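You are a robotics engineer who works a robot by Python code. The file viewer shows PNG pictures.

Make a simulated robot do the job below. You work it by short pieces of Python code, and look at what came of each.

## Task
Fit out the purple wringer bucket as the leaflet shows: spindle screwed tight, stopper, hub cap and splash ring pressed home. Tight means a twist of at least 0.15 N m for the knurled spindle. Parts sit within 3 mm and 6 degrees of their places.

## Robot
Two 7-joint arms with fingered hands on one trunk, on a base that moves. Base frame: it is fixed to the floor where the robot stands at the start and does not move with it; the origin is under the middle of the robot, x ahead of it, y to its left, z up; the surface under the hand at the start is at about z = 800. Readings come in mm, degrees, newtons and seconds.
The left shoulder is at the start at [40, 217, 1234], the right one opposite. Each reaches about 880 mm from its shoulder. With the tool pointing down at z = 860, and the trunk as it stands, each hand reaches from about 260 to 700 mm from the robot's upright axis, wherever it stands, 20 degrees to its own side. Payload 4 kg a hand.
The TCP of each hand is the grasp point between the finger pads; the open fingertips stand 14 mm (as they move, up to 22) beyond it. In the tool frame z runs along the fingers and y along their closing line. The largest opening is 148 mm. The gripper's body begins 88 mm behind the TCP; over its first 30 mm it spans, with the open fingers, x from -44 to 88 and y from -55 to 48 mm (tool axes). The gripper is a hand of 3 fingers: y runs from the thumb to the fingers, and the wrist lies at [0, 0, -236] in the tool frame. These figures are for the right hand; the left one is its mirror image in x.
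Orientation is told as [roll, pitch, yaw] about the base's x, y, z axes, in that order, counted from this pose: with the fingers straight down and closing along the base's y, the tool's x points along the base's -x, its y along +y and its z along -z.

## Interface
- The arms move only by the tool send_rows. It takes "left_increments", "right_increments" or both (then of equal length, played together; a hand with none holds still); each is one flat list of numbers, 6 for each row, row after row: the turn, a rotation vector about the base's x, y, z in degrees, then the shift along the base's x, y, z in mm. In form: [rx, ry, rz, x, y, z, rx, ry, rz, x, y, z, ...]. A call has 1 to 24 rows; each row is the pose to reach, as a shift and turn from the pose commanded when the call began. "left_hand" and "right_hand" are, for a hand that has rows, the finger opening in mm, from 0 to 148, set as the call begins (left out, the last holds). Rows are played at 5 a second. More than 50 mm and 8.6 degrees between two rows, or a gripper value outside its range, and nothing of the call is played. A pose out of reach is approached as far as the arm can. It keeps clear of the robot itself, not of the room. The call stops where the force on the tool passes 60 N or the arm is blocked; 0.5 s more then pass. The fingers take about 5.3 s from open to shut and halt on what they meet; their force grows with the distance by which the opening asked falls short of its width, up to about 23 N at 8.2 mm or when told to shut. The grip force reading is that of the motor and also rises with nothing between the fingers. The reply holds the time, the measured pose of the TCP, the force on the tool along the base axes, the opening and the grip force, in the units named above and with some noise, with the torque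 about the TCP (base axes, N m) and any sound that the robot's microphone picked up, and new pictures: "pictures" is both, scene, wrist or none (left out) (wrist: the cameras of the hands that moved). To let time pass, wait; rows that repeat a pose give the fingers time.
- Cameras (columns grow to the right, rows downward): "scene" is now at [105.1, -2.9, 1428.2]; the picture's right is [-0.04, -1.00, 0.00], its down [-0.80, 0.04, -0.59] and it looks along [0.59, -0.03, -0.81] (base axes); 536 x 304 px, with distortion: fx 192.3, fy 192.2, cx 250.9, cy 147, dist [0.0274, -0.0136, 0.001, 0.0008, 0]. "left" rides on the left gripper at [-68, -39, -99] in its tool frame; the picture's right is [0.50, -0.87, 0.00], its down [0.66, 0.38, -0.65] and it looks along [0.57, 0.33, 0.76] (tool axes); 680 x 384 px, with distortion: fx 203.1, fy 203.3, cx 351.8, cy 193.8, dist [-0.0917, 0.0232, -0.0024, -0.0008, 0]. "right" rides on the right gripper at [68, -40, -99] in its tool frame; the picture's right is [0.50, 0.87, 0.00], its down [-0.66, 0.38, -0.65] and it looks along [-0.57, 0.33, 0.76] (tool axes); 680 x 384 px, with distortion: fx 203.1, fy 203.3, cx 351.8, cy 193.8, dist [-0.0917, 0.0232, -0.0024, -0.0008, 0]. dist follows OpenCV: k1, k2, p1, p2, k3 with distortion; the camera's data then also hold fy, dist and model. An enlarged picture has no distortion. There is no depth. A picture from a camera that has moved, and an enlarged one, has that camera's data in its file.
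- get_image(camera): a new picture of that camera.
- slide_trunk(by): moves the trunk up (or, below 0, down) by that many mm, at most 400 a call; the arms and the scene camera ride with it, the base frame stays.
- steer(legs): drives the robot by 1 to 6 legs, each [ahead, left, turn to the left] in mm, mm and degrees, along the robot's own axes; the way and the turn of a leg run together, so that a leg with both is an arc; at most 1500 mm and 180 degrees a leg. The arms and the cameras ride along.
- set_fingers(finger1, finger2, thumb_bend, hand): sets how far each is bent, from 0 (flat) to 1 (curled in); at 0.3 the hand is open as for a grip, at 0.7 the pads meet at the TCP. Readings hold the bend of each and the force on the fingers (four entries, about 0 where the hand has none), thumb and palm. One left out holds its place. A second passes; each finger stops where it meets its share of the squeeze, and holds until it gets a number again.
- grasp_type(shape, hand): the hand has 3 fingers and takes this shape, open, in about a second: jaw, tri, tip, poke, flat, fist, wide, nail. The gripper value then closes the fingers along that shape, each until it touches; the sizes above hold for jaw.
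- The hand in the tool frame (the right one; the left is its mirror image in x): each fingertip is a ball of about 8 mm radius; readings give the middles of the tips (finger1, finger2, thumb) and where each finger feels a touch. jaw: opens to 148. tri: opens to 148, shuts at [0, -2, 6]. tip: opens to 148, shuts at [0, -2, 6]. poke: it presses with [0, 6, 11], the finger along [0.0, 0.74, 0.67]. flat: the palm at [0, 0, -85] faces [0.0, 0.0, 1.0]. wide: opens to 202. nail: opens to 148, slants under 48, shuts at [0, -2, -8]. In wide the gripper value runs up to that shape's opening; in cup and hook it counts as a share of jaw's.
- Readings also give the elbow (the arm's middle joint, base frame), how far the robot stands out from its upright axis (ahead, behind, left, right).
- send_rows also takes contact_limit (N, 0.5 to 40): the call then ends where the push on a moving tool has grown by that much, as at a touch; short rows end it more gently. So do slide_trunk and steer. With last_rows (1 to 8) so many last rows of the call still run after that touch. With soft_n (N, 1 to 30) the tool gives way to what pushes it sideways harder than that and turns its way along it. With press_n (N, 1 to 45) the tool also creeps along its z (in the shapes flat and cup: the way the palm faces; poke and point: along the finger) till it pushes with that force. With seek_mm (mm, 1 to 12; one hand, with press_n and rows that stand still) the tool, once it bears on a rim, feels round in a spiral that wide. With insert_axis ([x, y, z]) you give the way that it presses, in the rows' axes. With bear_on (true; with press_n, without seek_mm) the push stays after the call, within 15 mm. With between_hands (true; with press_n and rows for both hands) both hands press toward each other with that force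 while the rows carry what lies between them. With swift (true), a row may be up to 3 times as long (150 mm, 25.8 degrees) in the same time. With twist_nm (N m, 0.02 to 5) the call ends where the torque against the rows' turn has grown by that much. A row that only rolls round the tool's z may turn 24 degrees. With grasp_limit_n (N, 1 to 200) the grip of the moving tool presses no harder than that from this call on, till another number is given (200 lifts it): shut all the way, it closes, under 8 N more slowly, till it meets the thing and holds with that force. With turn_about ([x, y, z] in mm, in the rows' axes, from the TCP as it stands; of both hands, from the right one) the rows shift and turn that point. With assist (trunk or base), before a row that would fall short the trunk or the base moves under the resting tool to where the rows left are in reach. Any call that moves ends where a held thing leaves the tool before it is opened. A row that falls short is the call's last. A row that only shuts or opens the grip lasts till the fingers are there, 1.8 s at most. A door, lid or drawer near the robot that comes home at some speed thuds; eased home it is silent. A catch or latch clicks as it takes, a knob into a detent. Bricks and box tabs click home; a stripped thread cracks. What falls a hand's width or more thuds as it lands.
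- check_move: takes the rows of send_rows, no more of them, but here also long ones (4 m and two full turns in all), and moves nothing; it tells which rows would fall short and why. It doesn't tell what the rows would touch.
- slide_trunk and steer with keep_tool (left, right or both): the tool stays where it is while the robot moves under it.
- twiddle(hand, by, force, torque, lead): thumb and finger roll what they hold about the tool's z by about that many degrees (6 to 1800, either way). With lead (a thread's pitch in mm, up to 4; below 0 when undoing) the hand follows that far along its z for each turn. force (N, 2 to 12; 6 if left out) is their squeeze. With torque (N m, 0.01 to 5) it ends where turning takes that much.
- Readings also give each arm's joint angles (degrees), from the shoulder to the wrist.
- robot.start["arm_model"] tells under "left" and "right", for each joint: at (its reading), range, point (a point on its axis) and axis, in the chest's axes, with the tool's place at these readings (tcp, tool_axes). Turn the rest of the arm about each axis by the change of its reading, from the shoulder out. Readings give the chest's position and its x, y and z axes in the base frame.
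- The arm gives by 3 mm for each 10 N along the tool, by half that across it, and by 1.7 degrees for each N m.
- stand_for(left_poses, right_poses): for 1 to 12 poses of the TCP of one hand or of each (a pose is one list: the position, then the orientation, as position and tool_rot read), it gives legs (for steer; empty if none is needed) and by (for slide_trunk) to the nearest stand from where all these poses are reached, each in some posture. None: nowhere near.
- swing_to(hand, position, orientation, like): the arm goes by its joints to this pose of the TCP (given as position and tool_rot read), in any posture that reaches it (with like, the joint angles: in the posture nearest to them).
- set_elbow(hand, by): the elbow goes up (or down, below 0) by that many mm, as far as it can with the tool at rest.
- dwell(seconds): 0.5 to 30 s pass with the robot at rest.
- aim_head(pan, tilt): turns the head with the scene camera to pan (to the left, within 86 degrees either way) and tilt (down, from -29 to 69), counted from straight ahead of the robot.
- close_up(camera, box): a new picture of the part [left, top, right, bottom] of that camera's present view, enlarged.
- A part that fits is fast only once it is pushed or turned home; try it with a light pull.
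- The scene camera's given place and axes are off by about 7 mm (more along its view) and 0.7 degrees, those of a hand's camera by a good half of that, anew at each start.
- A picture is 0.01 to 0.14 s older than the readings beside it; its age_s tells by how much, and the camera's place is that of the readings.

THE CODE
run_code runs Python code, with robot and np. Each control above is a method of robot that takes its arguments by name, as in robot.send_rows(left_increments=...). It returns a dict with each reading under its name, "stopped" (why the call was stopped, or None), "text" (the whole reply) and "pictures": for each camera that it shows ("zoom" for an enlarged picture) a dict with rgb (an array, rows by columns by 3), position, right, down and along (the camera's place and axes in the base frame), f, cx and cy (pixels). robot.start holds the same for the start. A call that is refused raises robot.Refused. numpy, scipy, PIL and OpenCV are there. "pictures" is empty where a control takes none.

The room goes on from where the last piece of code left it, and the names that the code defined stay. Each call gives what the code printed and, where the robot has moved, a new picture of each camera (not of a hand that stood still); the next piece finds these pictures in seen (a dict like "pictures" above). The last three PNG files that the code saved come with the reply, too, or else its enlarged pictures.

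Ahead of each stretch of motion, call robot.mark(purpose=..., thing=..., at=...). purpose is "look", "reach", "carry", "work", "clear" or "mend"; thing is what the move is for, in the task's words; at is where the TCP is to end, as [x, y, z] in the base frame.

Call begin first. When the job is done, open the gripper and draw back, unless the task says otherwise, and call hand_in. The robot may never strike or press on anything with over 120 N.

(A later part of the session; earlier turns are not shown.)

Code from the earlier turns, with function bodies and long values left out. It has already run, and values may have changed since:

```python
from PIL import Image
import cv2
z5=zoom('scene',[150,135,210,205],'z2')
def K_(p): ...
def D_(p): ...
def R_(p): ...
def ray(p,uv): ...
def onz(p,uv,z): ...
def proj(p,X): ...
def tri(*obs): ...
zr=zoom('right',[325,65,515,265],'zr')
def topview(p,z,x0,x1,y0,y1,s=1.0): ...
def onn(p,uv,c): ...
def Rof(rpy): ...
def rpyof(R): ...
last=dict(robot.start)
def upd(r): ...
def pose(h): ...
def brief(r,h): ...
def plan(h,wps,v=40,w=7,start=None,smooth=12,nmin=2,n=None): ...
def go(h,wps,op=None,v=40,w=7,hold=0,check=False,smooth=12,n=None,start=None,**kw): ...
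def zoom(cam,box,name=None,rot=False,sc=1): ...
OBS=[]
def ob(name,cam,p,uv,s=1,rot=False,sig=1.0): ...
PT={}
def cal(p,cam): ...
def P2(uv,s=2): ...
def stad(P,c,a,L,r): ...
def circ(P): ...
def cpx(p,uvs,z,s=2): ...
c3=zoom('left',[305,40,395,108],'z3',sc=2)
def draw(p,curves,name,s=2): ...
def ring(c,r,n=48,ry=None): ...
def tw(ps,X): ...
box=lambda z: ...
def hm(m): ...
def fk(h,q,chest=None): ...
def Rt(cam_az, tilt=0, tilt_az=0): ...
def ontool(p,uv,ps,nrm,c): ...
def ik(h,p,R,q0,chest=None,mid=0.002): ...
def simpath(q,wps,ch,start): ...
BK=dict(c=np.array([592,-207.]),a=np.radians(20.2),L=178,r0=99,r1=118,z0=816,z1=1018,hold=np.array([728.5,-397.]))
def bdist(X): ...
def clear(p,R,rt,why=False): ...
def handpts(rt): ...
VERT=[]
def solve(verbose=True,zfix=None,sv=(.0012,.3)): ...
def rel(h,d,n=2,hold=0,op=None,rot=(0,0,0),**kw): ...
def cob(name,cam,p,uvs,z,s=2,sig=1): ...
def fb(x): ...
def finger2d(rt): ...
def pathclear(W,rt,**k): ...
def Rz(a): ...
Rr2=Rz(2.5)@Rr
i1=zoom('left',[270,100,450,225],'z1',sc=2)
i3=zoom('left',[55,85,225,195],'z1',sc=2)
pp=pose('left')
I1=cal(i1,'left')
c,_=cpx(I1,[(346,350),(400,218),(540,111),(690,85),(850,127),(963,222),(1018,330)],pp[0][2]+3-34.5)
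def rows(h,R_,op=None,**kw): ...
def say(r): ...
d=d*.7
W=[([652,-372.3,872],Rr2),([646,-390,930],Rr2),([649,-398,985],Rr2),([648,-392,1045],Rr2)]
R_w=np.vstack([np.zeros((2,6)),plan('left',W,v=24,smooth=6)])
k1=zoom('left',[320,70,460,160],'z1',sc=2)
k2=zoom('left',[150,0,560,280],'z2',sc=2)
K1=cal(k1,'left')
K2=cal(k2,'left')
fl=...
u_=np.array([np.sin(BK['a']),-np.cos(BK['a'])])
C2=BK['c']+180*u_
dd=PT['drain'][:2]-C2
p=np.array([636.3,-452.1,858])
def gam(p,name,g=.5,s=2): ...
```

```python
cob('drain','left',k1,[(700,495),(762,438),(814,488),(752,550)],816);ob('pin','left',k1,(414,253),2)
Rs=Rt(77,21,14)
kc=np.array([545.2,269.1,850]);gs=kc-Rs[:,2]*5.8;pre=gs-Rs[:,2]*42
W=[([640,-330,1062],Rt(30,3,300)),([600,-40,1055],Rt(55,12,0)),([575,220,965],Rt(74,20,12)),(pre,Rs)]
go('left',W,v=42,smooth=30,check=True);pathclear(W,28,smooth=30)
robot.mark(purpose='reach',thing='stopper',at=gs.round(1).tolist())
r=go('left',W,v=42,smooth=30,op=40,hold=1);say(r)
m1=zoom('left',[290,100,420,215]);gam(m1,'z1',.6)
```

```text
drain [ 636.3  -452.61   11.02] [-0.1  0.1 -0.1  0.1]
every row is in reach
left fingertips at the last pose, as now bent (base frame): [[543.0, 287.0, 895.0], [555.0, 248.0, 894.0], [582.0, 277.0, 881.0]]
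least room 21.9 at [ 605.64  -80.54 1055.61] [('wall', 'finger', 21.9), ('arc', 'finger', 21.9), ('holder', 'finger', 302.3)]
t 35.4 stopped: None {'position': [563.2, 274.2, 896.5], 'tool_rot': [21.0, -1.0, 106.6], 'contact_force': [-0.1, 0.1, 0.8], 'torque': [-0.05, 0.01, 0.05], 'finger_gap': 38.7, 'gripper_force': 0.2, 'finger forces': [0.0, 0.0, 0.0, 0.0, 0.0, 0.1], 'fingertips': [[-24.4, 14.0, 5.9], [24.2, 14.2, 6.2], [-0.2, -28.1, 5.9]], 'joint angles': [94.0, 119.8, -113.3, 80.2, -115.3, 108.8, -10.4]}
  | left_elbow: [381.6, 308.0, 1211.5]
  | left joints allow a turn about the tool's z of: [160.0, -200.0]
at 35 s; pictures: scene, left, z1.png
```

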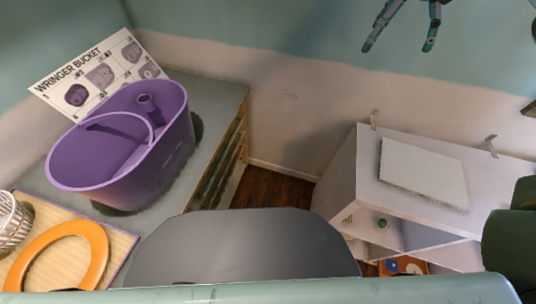

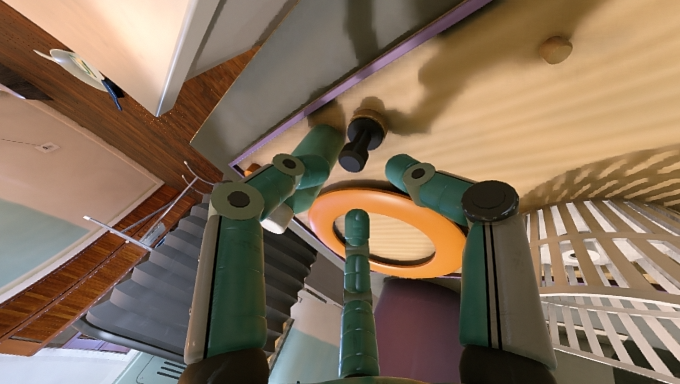

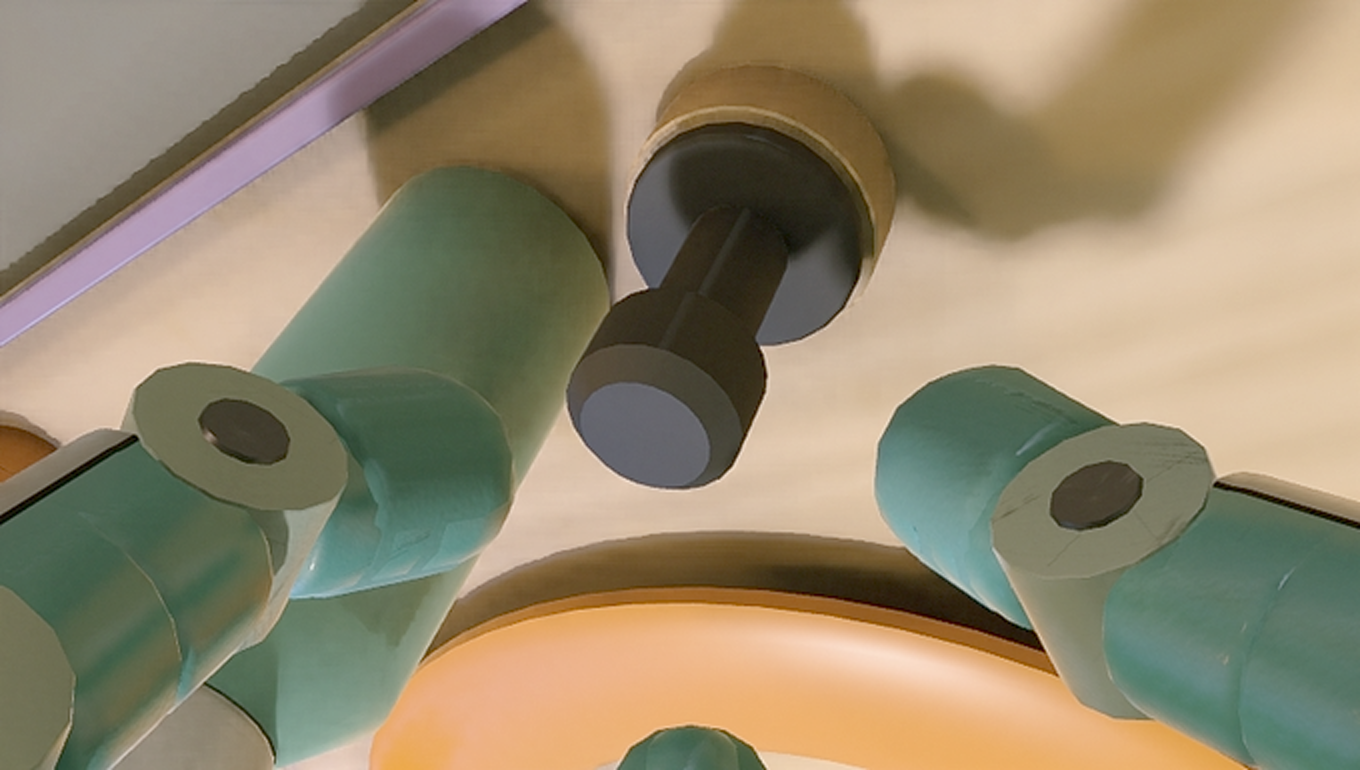

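```python
m2=zoom('left',[500,20,613,84],'z2',sc=2)
m3=zoom('left',[295,175,485,285],'z3',sc=2)
OBS[:]=[o for o in OBS if not(o['name']=='stopper')]
ob('stopper','left',c3,(461,264),2);ob('stopper','left',m1,(645,435),2)
ob('stopF','left',c3,(482,226),2)
cob('stopF','left',m1,[(628,225),(665,157),(735,133),(815,165),(860,245),(830,325),(770,345)],823)
VERT.append(('stopper','stopF'))
solve(['stopper','stopF','drain','pin','post'])
M1=cal(m1,'left');c=PT['stopper']
draw({**M1,'rgb':(255*(m1['rgb']/255.)**.6).astype(np.uint8)},[ring(c,7.8),ring(c-[0,0,3],10.8),ring(c-[0,0,15],10.8),ring(PT['stopF'],16),ring([c[0],c[1],819],17.5),ring([c[0],c[1],805],18)],'z1');
```

```text
stopF [546.41 269.82  16.06] [ 0.3 -0.4  0.2  0.2 -0.2  0.1 -0.1]
scene [-0.63  0.01 -0.34] [2.83 2.62 3.34] +- [0.18 0.14 0.12] [1.98 2.3  1.44]
left [ 0.02 -0.24  0.2 ] [-2.87 -5.85  4.6 ] +- [0.11 0.11 0.1 ] [0.5  0.6  0.76]
right [-0.37 -0.39 -0.44] [-0.36  4.53  5.33] +- [0.15 0.1  0.1 ] [0.82 1.07 0.95]
drain [ 636.3 -452.2  816. ] +- [0.7 0.7 2.1] [0.5 1.7 0.1 0.2]
pin [ 652.5 -372.3  834.7] +- [0.6 0.5 2. ] [0.  0.3 0.1]
post [ 597.2 -209.1  879.5] +- [0.6 0.6 1. ] [0.1 1.1 0.1 0.1]
stopF [545.3 268.6 820.9] +- [0.5 0.7 1.4] [0.2 0.2]
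stopper [545.2 268.7 860.5] +- [0.5 0.7 1.1] [0.2 0.1]
at 35 s; pictures: z2.png, z3.png, z1.png
```

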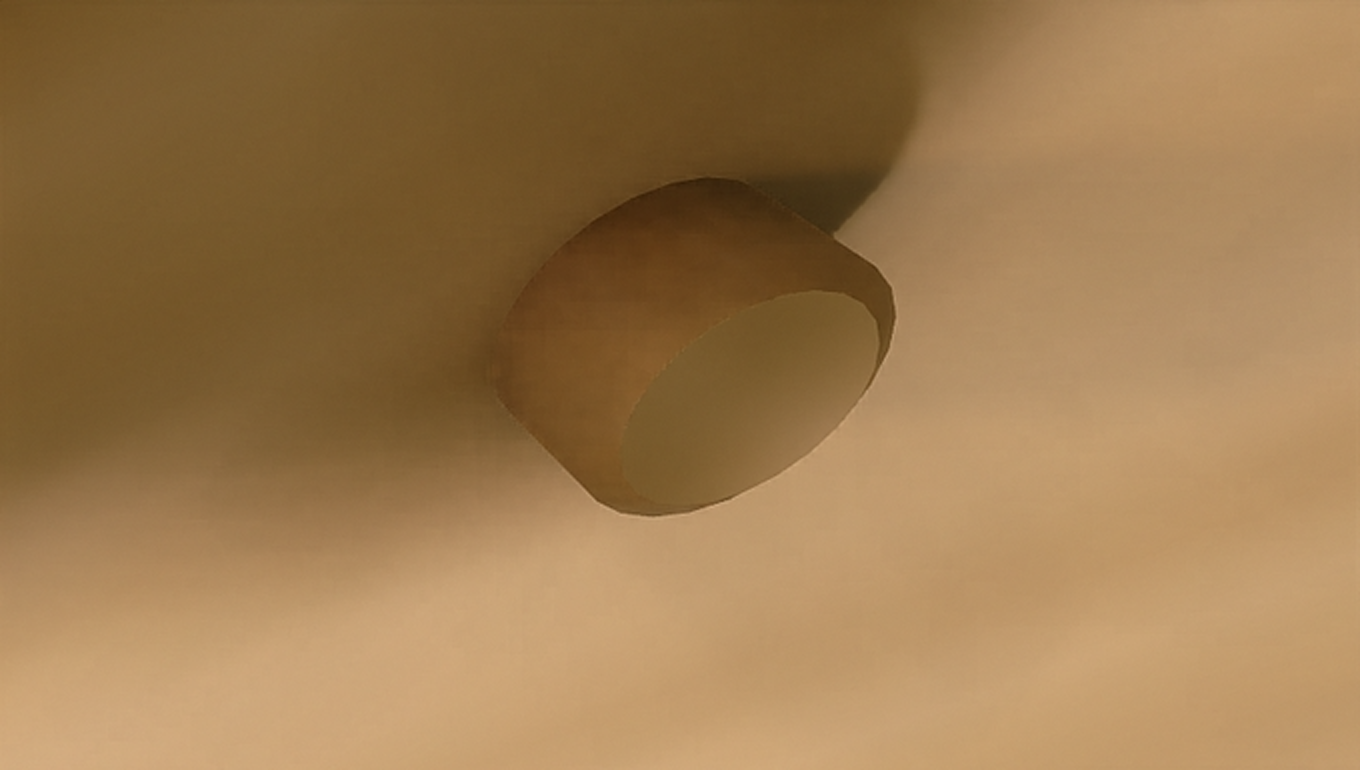

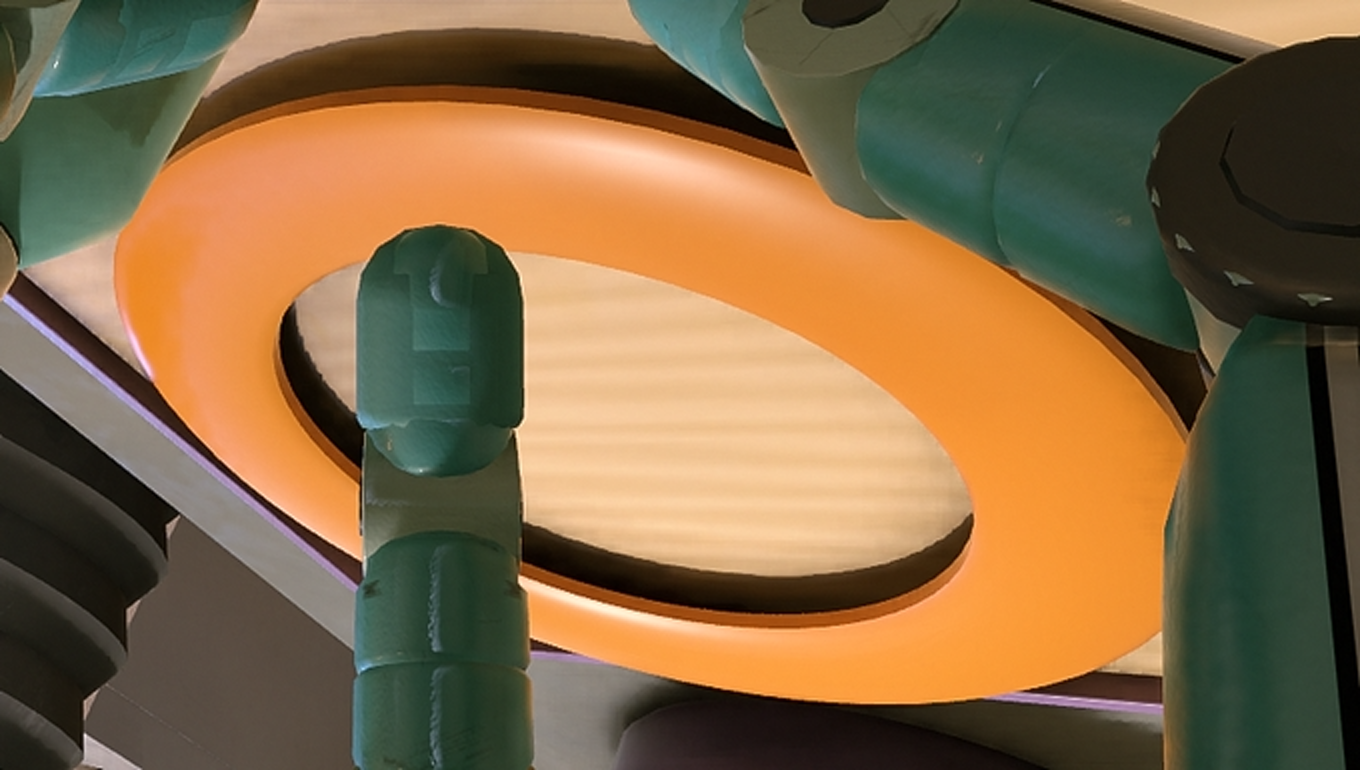

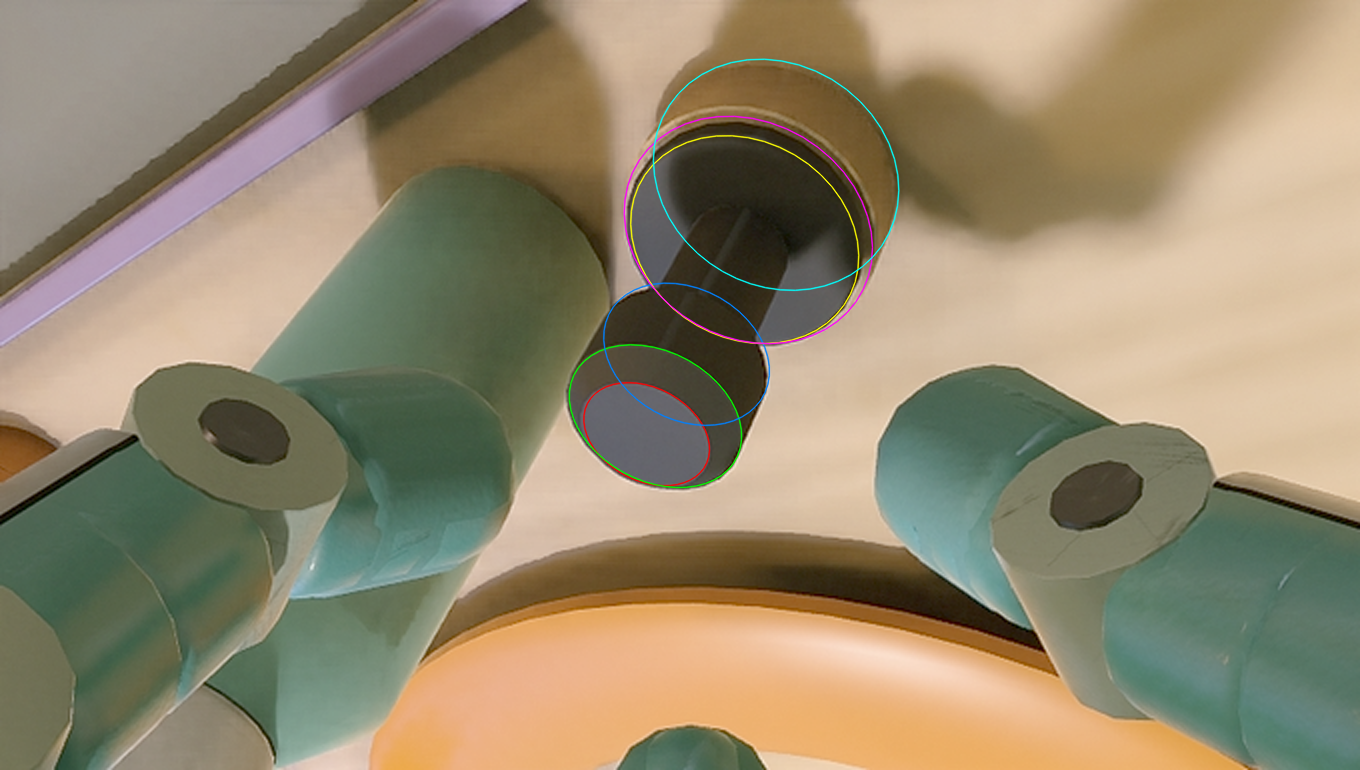

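```python
ob('peg','left',m2,(751,398),2)
kc=np.array([545.2,268.7,851]);gs=kc-Rs[:,2]*5.8;print(gs)
r=go('left',[(gs,Rs)],v=13,op=34,hold=1)
n1_=zoom('left',[275,130,440,250]);gam(n1_,'z1',.6)
ps=pose('left');print(tw(ps,last['left_fingertips']),tw(ps,[0,0,5.8]))
```

```text
[547.22 269.2  856.41]
t 37.1 stopped: None {'position': [545.9, 266.0, 854.5], 'tool_rot': [21.2, -1.0, 107.2], 'contact_force': [0.1, 0.8, 0.0], 'torque': [0.02, 0.0, 0.01], 'finger_gap': 33.5, 'gripper_force': 0.0, 'finger forces': [0.0, 0.1, 0.0, 0.0, 0.0, 0.0], 'fingertips': [[-20.5, 12.4, 6.6], [21.0, 13.3, 6.3], [-0.1, -23.7, 6.6]], 'joint angles': [99.3, 121.1, -122.0, 82.1, -114.4, 102.2, -5.5]}
[[526.51 281.48 853.19]
 [538.08 241.62 853.07]
 [564.62 272.17 839.78]] [[543.87 265.47 849.09]]
at 37 s; pictures: scene, left, z1.png
```

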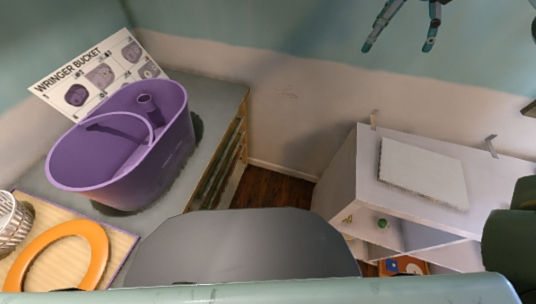

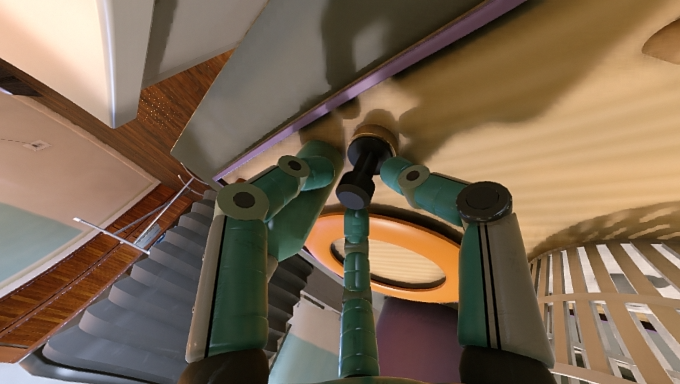

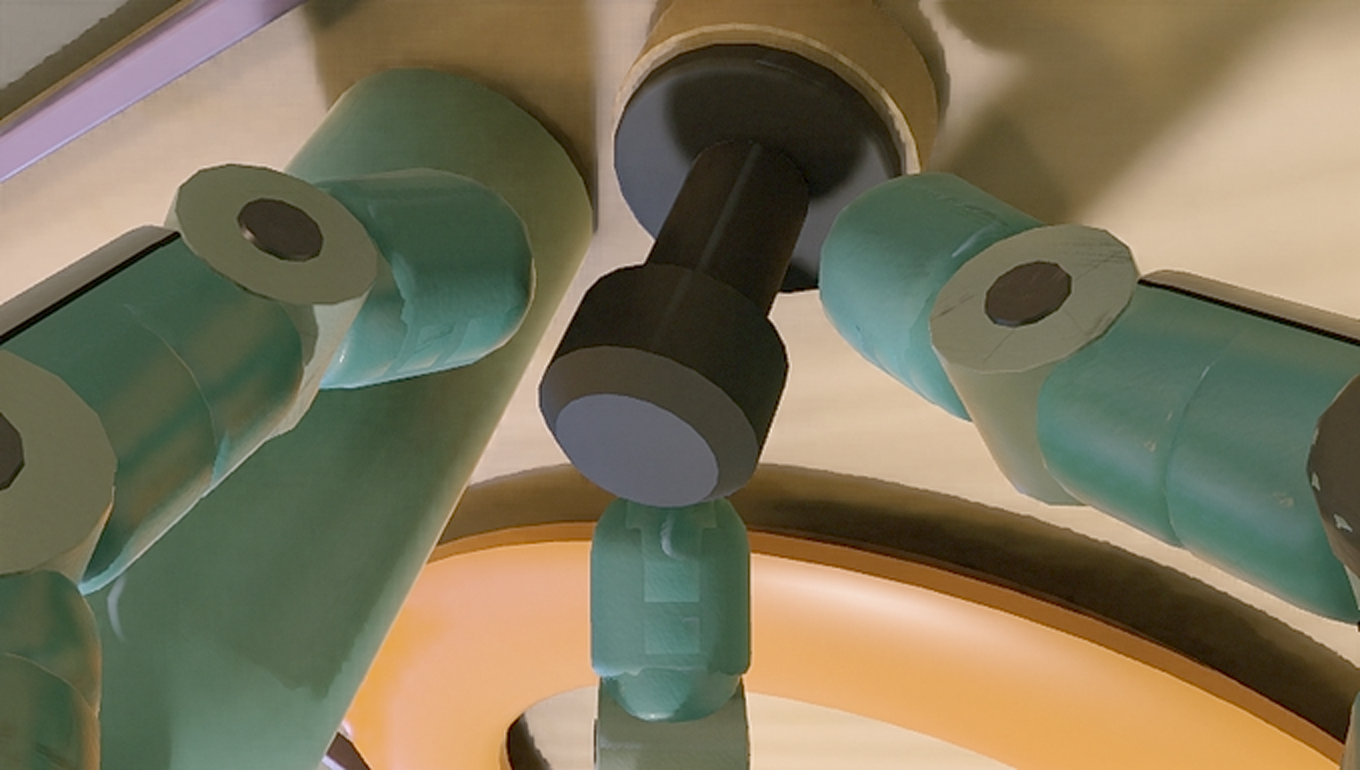

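```python
ob('stopper','left',n1_,(637,450),2)
print(onz(cal(n1_,'left'),P2((637,450)),860.5))
r=rel('left',[1.4,2.8,1.8],n=1,hold=5,op=0,grasp_limit_n=14)
n2=zoom('left',[275,130,440,250]);gam(n2,'z1',.6)
ps=pose('left');print(tw(ps,last['left_fingertips']),tw(ps,[0,0,5.8]))
```

```text
[545.22 267.96 860.5 ]
t 38.7 stopped: None {'position': [548.7, 268.5, 856.5], 'tool_rot': [21.2, -1.0, 107.2], 'contact_force': [0.4, -0.6, -0.9], 'torque': [0.01, -0.01, 0.03], 'finger_gap': 18.5, 'gripper_force': 9.7, 'finger forces': [8.4, 7.8, 0.0, 0.0, 8.3, 0.0], 'fingertips': [[-14.6, 8.2, 6.0], [15.4, 8.7, 5.3], [-0.1, -15.9, 6.1]], 'joint angles': [98.9, 120.9, -121.7, 81.6, -114.2, 102.4, -6.0]}
  | left joints allow a turn about the tool's z of: [170.0, -200.0]
[[534.99 279.59 854.13]
 [543.66 250.86 854.44]
 [560.67 272.52 845.07]] [[546.67 267.97 851.09]]
at 39 s; pictures: scene, left, z1.png
```

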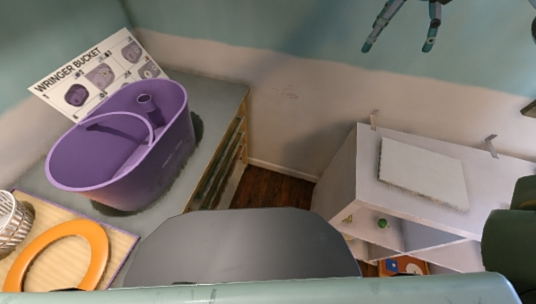

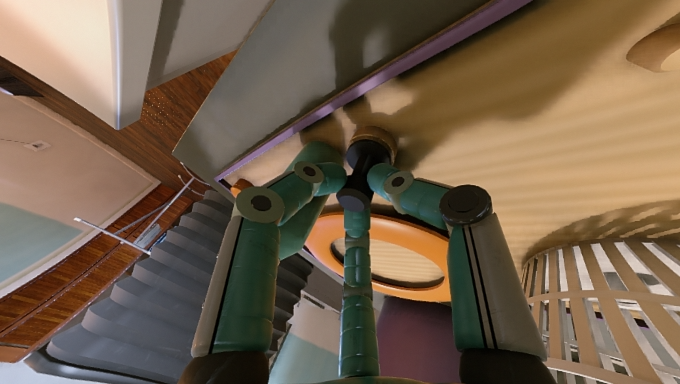

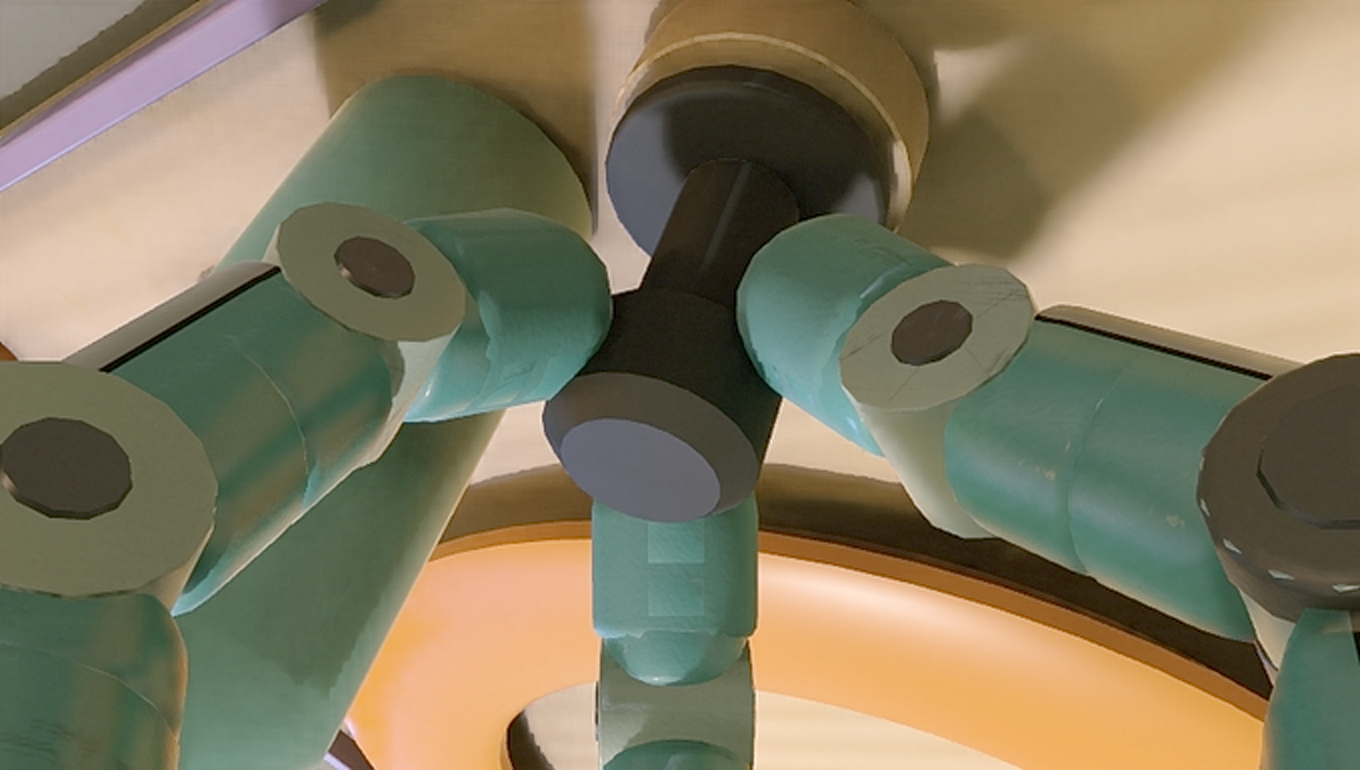

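```python
Rd=Rt(135,21,72);dr=np.array([636.3,-452.4]);tc=dr-Rd[:2,2]*5.8;print(tc)
for z in (1060,1020,990,960,930,900,880,868,853):
    best=max((min(clear([tc[0]+dx,tc[1]+dy,z],Rd,17),16)-.05*np.hypot(dx,dy),dx,dy) for dx in range(-24,30,2) for dy in range(-20,40,2))
    print(z,np.round(best,1),'on axis',clear([*tc,z],Rd,17,True))
```

```text
[ 636.94 -450.42]
1060 [16.  0.  0.] on axis [('wall', 'finger', 45.1), ('arc', 'finger', 83.6), ('holder', 'finger', 94.9)]
1020 [16.  0.  0.] on axis [('wall', 'finger', 23.8), ('arc', 'finger', 60.9), ('holder', 'finger', 68.0)]
990 [16.  0.  0.] on axis [('wall', 'finger', 18.1), ('arc', 'cam', 48.0), ('holder', 'finger', 54.5)]
960 [15.9  0.   2. ] on axis [('wall', 'finger', 14.6), ('arc', 'cam', 20.6), ('holder', 'finger', 46.9)]
930 [ 6.6 -2.  -4. ] on axis [('wall', 'finger', 12.0), ('arc', 'cam', 2.7), ('holder', 'palm-86', 31.2)]
900 [ 5.6 -2.  -2. ] on axis [('wall', 'finger', 9.5), ('arc', 'cam', 3.7), ('holder', 'palm-100', 19.9)]
880 [12.5  2.   6. ] on axis [('wall', 'finger', 7.8), ('arc', 'cam', 16.1), ('holder', 'palm-118', 17.0)]
868 [14.7  0.  12. ] on axis [('wall', 'finger', 6.7), ('arc', 'palm-181', 25.4), ('holder', 'palm-118', 16.4)]
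853 [12.2  0.  10. ] on axis [('wall', 'finger', 5.5), ('arc', 'palm-200', 19.0), ('holder', 'palm-136', 13.4)]
at 39 s; pictures: none, as the robot has not moved
```

```python
for d in (0,5,10,15,20,25):
    R=Rz(d)@Rd;t_=dr-R[:2,2]*5.8;out=[]
    for z in (950,930,915,900,880):
        best=max((min(clear([t_[0]+dx,t_[1]+dy,z],R,17),16)-.05*np.hypot(dx,dy),dx,dy) for dx in range(-16,30,2) for dy in range(-10,20,2));out.append(np.round(best,1).tolist())
    print(d,out,round(clear([*t_,853],R,17),1))
```

```text
0 [[12.6, 0.0, 0.0], [6.6, -2.0, -4.0], [6.4, -2.0, -4.0], [5.6, -2.0, -2.0], [12.5, 2.0, 6.0]] 5.5
5 [[14.6, 6.0, 0.0], [9.5, 6.0, -4.0], [9.0, 6.0, -2.0], [8.7, 6.0, -2.0], [13.8, 6.0, 8.0]] 2.8
10 [[15.6, 6.0, 6.0], [12.4, 12.0, 0.0], [12.0, 14.0, 0.0], [11.2, 10.0, 2.0], [14.7, 8.0, 12.0]] 0.0
15 [[15.4, 8.0, 8.0], [15.0, 20.0, 2.0], [14.3, 16.0, 4.0], [13.6, 14.0, 6.0], [15.1, 10.0, 14.0]] -2.6
20 [[15.3, 8.0, 10.0], [15.2, 12.0, 10.0], [15.1, 14.0, 10.0], [15.0, 14.0, 12.0], [15.0, 14.0, 14.0]] -5.1
25 [[15.2, 10.0, 12.0], [15.0, 16.0, 12.0], [15.0, 18.0, 10.0], [14.5, 18.0, 14.0], [13.6, 18.0, 16.0]] -9.4
at 39 s; pictures: none, as the robot has not moved
```

```python
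p0,_=pose('left');Re=Rz(13)@Rd
W=[(p0+[0,0,30],None),([585,235,990],Rz(8)@Rs),([610,-20,1090],Rz(35)@Rs),([640,-340,1090],Rz(62)@Rs),([650,-440,1065],Re)]
go('left',W,v=44,smooth=12,check=True)
Rw=plan('left',W,v=44,smooth=14);print(len(Rw),Rw[:3])
robot.mark(purpose='carry',thing='stopper',at=[637,-450.4,853])
r=go('left',W,v=44,smooth=14);say(r)
o1=zoom('left',[275,130,440,250]);gam(o1,'z1',.6)
o2=zoom('scene',[120,55,210,106],'z2',sc=2)
```

```text
every row is in reach
left fingertips at the last pose, as now bent (base frame): [[634.0, -449.0, 1063.0], [663.0, -451.0, 1064.0], [649.0, -427.0, 1055.0]]
21 [[  0.    -0.     0.16   0.75  -0.69  21.32]
 [  0.05  -0.06   2.3   10.98 -10.13  61.26]
 [  0.1   -0.13   5.15  24.6  -22.72 100.15]]
t 43.5 stopped: None {'position': [649.0, -440.7, 1064.9], 'tool_rot': [21.0, -1.3, 177.5], 'contact_force': [-0.5, 0.6, -0.6], 'torque': [0.04, 0.0, 0.02], 'finger_gap': 18.2, 'gripper_force': 10.0, 'finger forces': [9.8, 9.1, 0.0, 0.1, 8.8, 0.0], 'fingertips': [[-14.6, 8.2, 6.0], [15.4, 8.7, 5.3], [-0.1, -15.9, 6.1]], 'joint angles': [94.8, 45.1, -88.1, 80.7, -109.9, 89.3, 145.6]}
  | left_touch: [[-8.8, 5.4, 4.6], [10.6, 7.0, 4.3], [0.7, -9.4, 4.9]]
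  | left_elbow: [597.7, -79.6, 1257.6]
  | left joints allow a turn about the tool's z of: [320.0, -30.0]
at 44 s; pictures: scene, left, z1.png, z2.png
```

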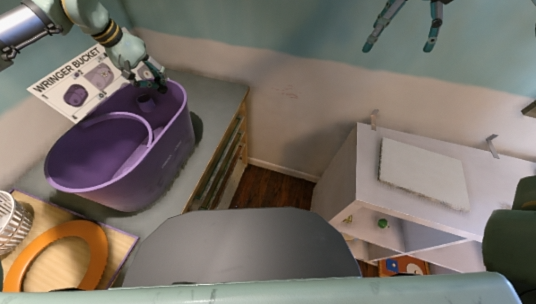

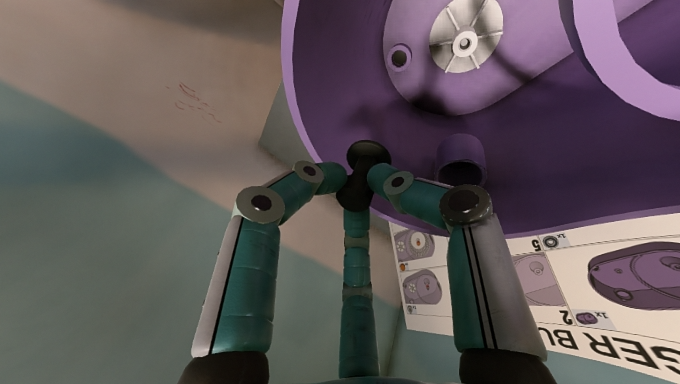

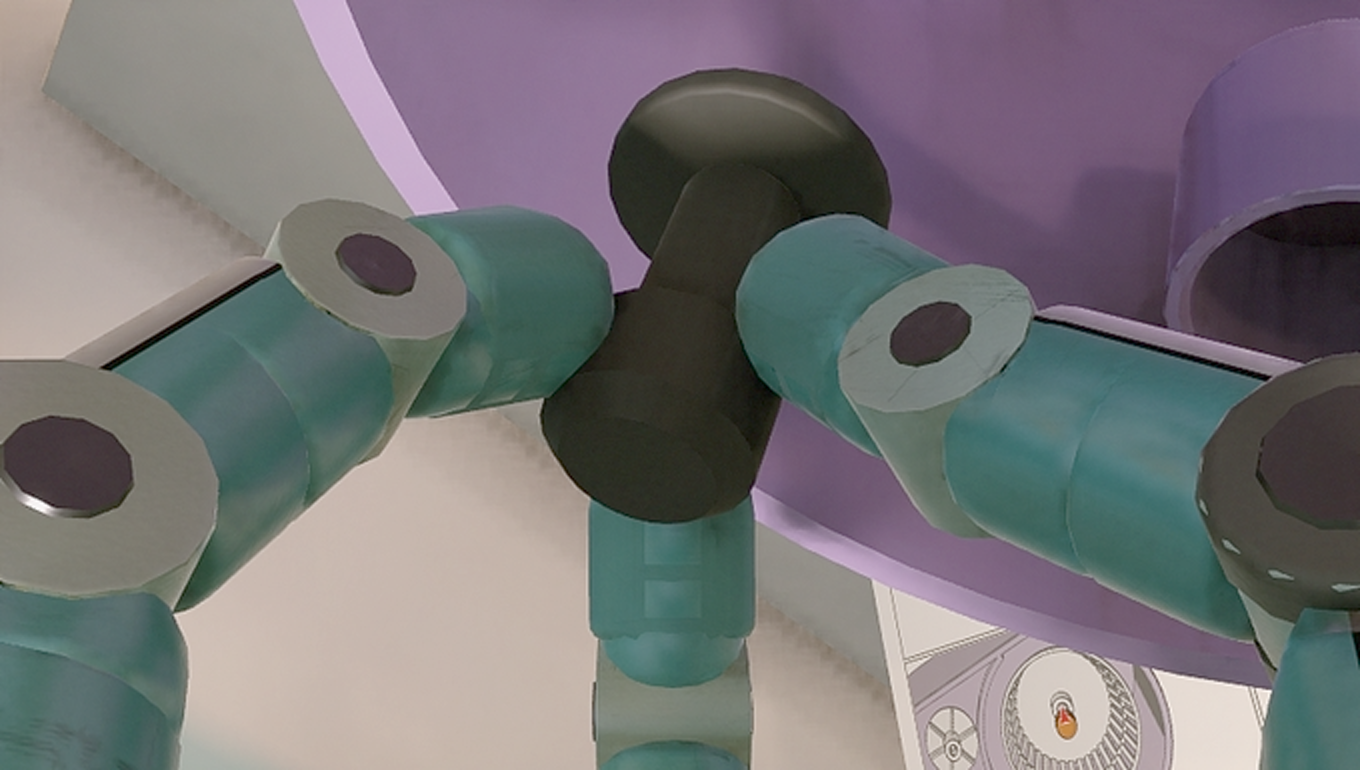

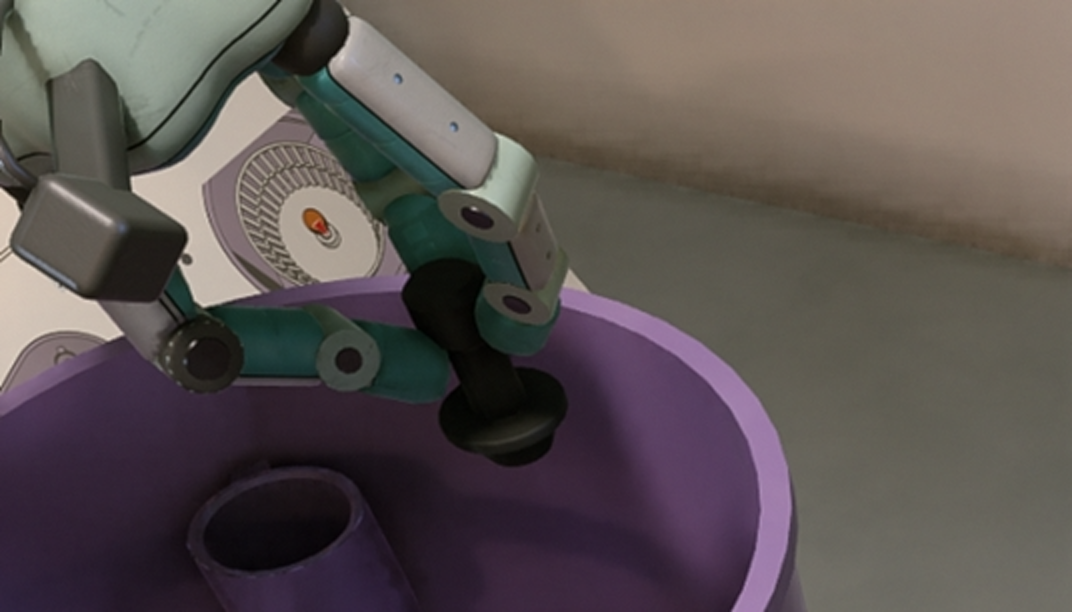

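```python
o3=zoom('left',[370,15,500,88],'z3',sc=2)
O1=cal(o1,'left');O2=cal(o2,'scene');ps=pose('left');zt=ps[0][2]+6
top=onz(O1,P2((638,469)),zt);fc,res=cpx(O1,[(610,175),(650,110),(735,84),(835,118),(889,195),(655,252)],zt-39.6);print(top,fc,res)
def g_(p,g=.6): return {**p,'rgb':(255*(p['rgb']/255.)**g).astype(np.uint8)}
cur=[ring(top,7.8),ring([*fc[:2],zt-39.6],16),ring([*fc[:2],zt-43],16),ring([*fc[:2],zt-54],9)]
draw(g_(O1),cur,'z1');draw(g_(O2),cur,'z2');
```

```text
[ 650.02 -442.08 1070.9 ] [ 650.26 -442.37   16.04] [ 0.7 -0.4 -0.1  0.2  0.  -0.4]
at 44 s; pictures: z3.png, z1.png, z2.png
```

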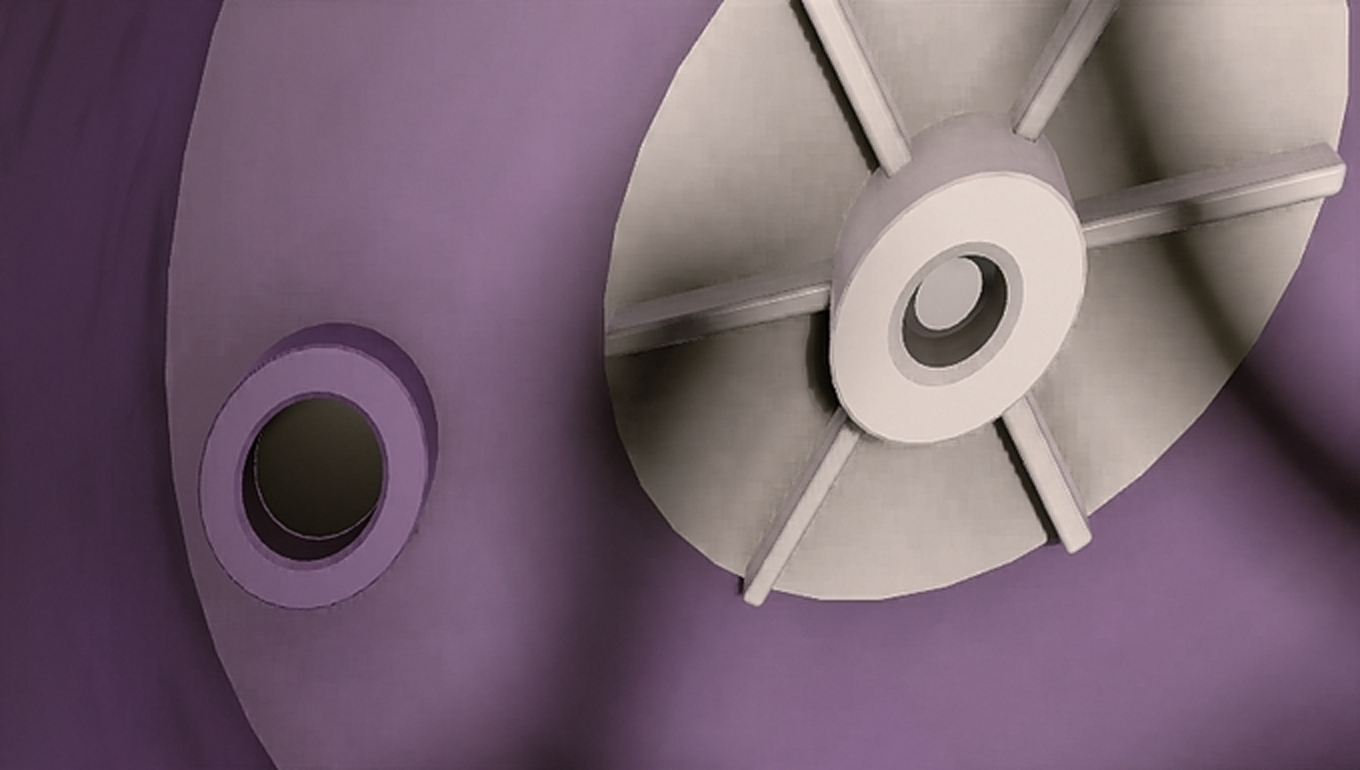

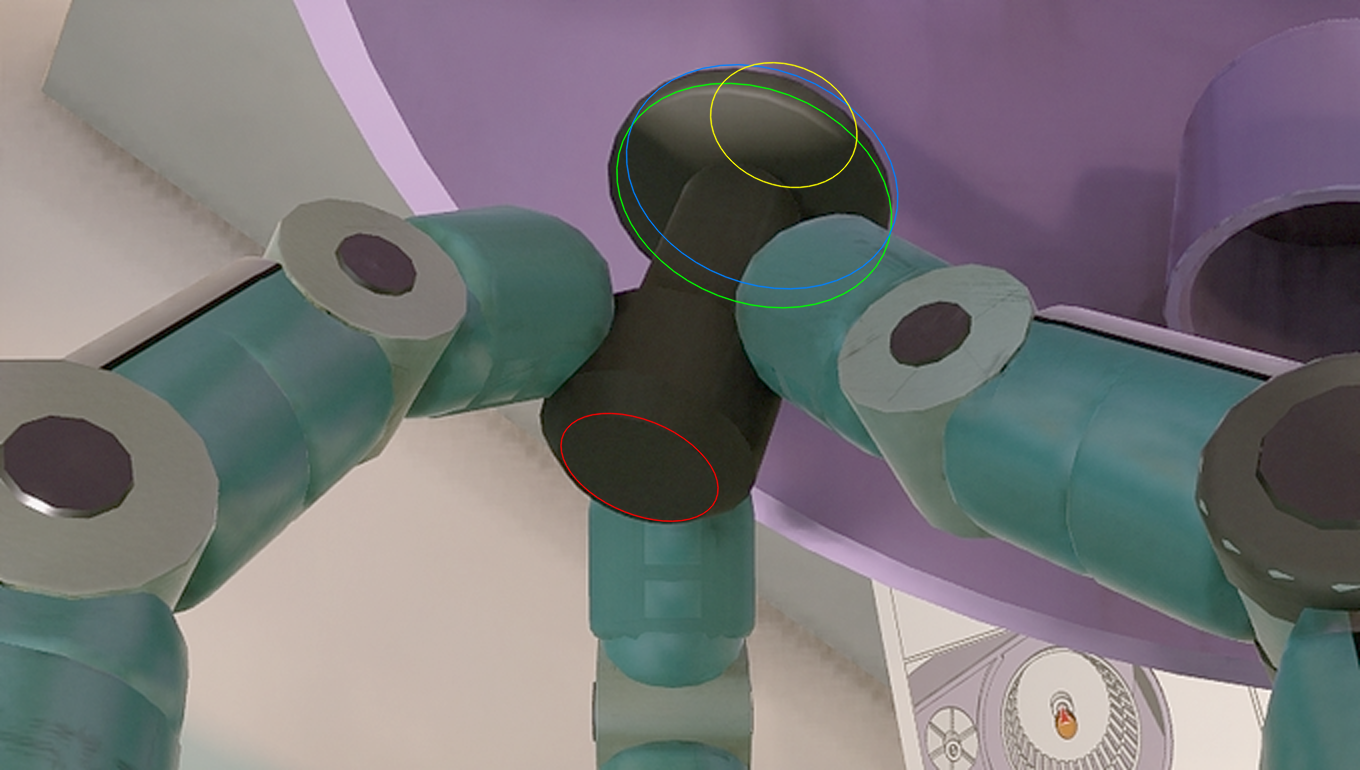

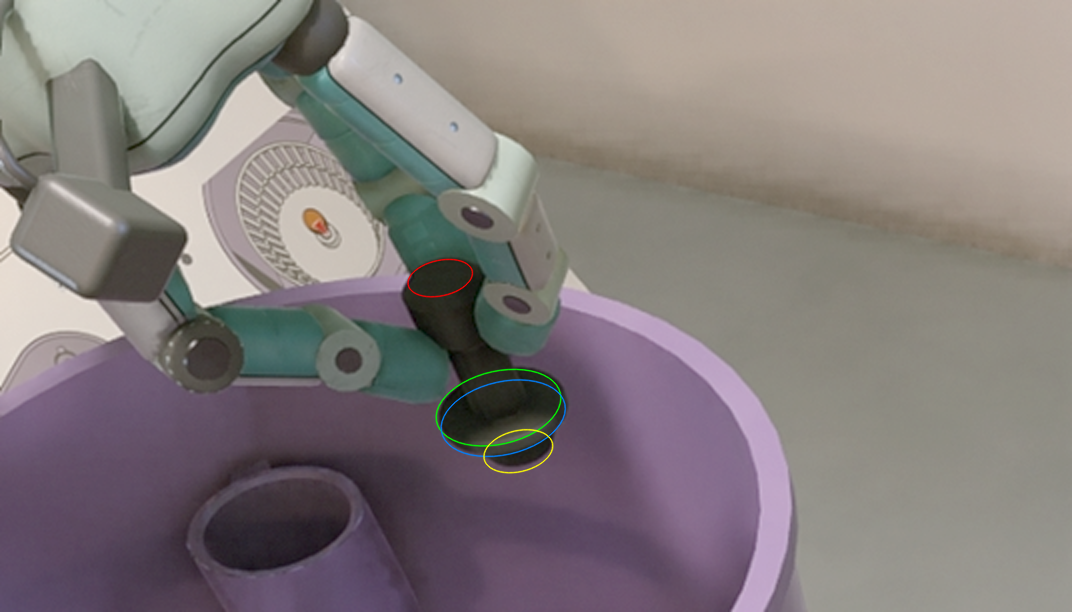

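```python
cob('drain','left',o3,[(236,485),(262,418),(320,392),(372,412),(388,475),(365,540),(305,571),(255,548)],816);ob('pin','left',o3,(949,293),2)
solve(['drain','pin','post'])
st_t=(np.array([*fc[:2],zt-43])-ps[0])@ps[1]   # flange underside in the tool frame
tc=PT['drain'][:2]-(Rd@st_t)[:2];print(tc,Rd@st_t)
W=[([tc[0]+14,tc[1]+7,970],Re),([tc[0]+14,tc[1]+4,905],Re),([tc[0]+4,tc[1]+3,882],Rz(4)@Rd),([*tc,871],Rd)]
pathclear(W,17,smooth=5);go('left',W,v=22,w=4,check=True)
r=go('left',W,v=22,w=4,smooth=5,hold=2);say(r)
p1=zoom('left',[310,95,440,215]);gam(p1,'z1',.55)
p2=zoom('scene',[90,50,205,150],'z2',sc=2)
```

```text
drain [ 637.53 -453.19   11.46] [-0.2  0.  -0.1  0.4 -0.3 -0.1  0.1  0.1]
scene [-0.58  0.03 -0.35] [2.59 2.86 3.42] +- [0.18 0.14 0.11] [1.96 2.28 1.44]
left [ 0.02 -0.18  0.22] [-3.11 -5.95  4.57] +- [0.1 0.1 0.1] [0.46 0.58 0.64]
right [-0.42 -0.39 -0.47] [-0.43  4.51  5.26] +- [0.14 0.09 0.09] [0.8  1.06 0.91]
drain [ 636.9 -452.2  817.3] +- [0.4 0.5 1.8] [0.7 1.1 0.  0.1 0.2]
pin [ 652.8 -372.4  835.2] +- [0.4 0.4 1.6] [0.1 0.3 0.1 0.1]
post [ 597.6 -209.3  879.6] +- [0.5 0.6 0.9] [0.1 1.1 0.1 0.1]
[ 635.88 -450.27] [  1.    -1.93 -37.  ]
least room 6.6 at [ 635.88 -450.27  871.  ] [('wall', 'finger', 6.6), ('arc', 'cam', 23.6), ('holder', 'palm-118', 17.4)]
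every row is in reach
left fingertips at the last pose, as now bent (base frame): [[620.0, -455.0, 869.0], [648.0, -463.0, 870.0], [639.0, -437.0, 861.0]]
t 47.1 stopped: None {'position': [635.9, -450.4, 872.3], 'tool_rot': [20.9, -0.8, 164.8], 'contact_force': [0.2, -0.4, -0.4], 'torque': [0.01, -0.01, 0.04], 'finger_gap': 19.0, 'gripper_force': 9.8, 'finger forces': [9.7, 9.3, 0.0, 0.0, 8.7, 0.0], 'fingertips': [[-14.6, 8.2, 6.0], [15.4, 8.7, 5.3], [-0.3, -15.4, 5.3]], 'joint angles': [74.9, 40.2, -88.9, 71.7, -107.3, 70.1, 132.7]}
  | left_mean force: [0.0, 0.18, -0.01]
  | left_touch: [[-8.3, 6.8, 4.8], [9.5, 7.6, 4.2], [-0.4, -9.7, 5.3]]
  | left_elbow: [582.6, -103.2, 1155.6]
  | left joints allow a turn about the tool's z of: [300.0, -40.0]
at 47 s; pictures: scene, left, z1.png, z2.png
```

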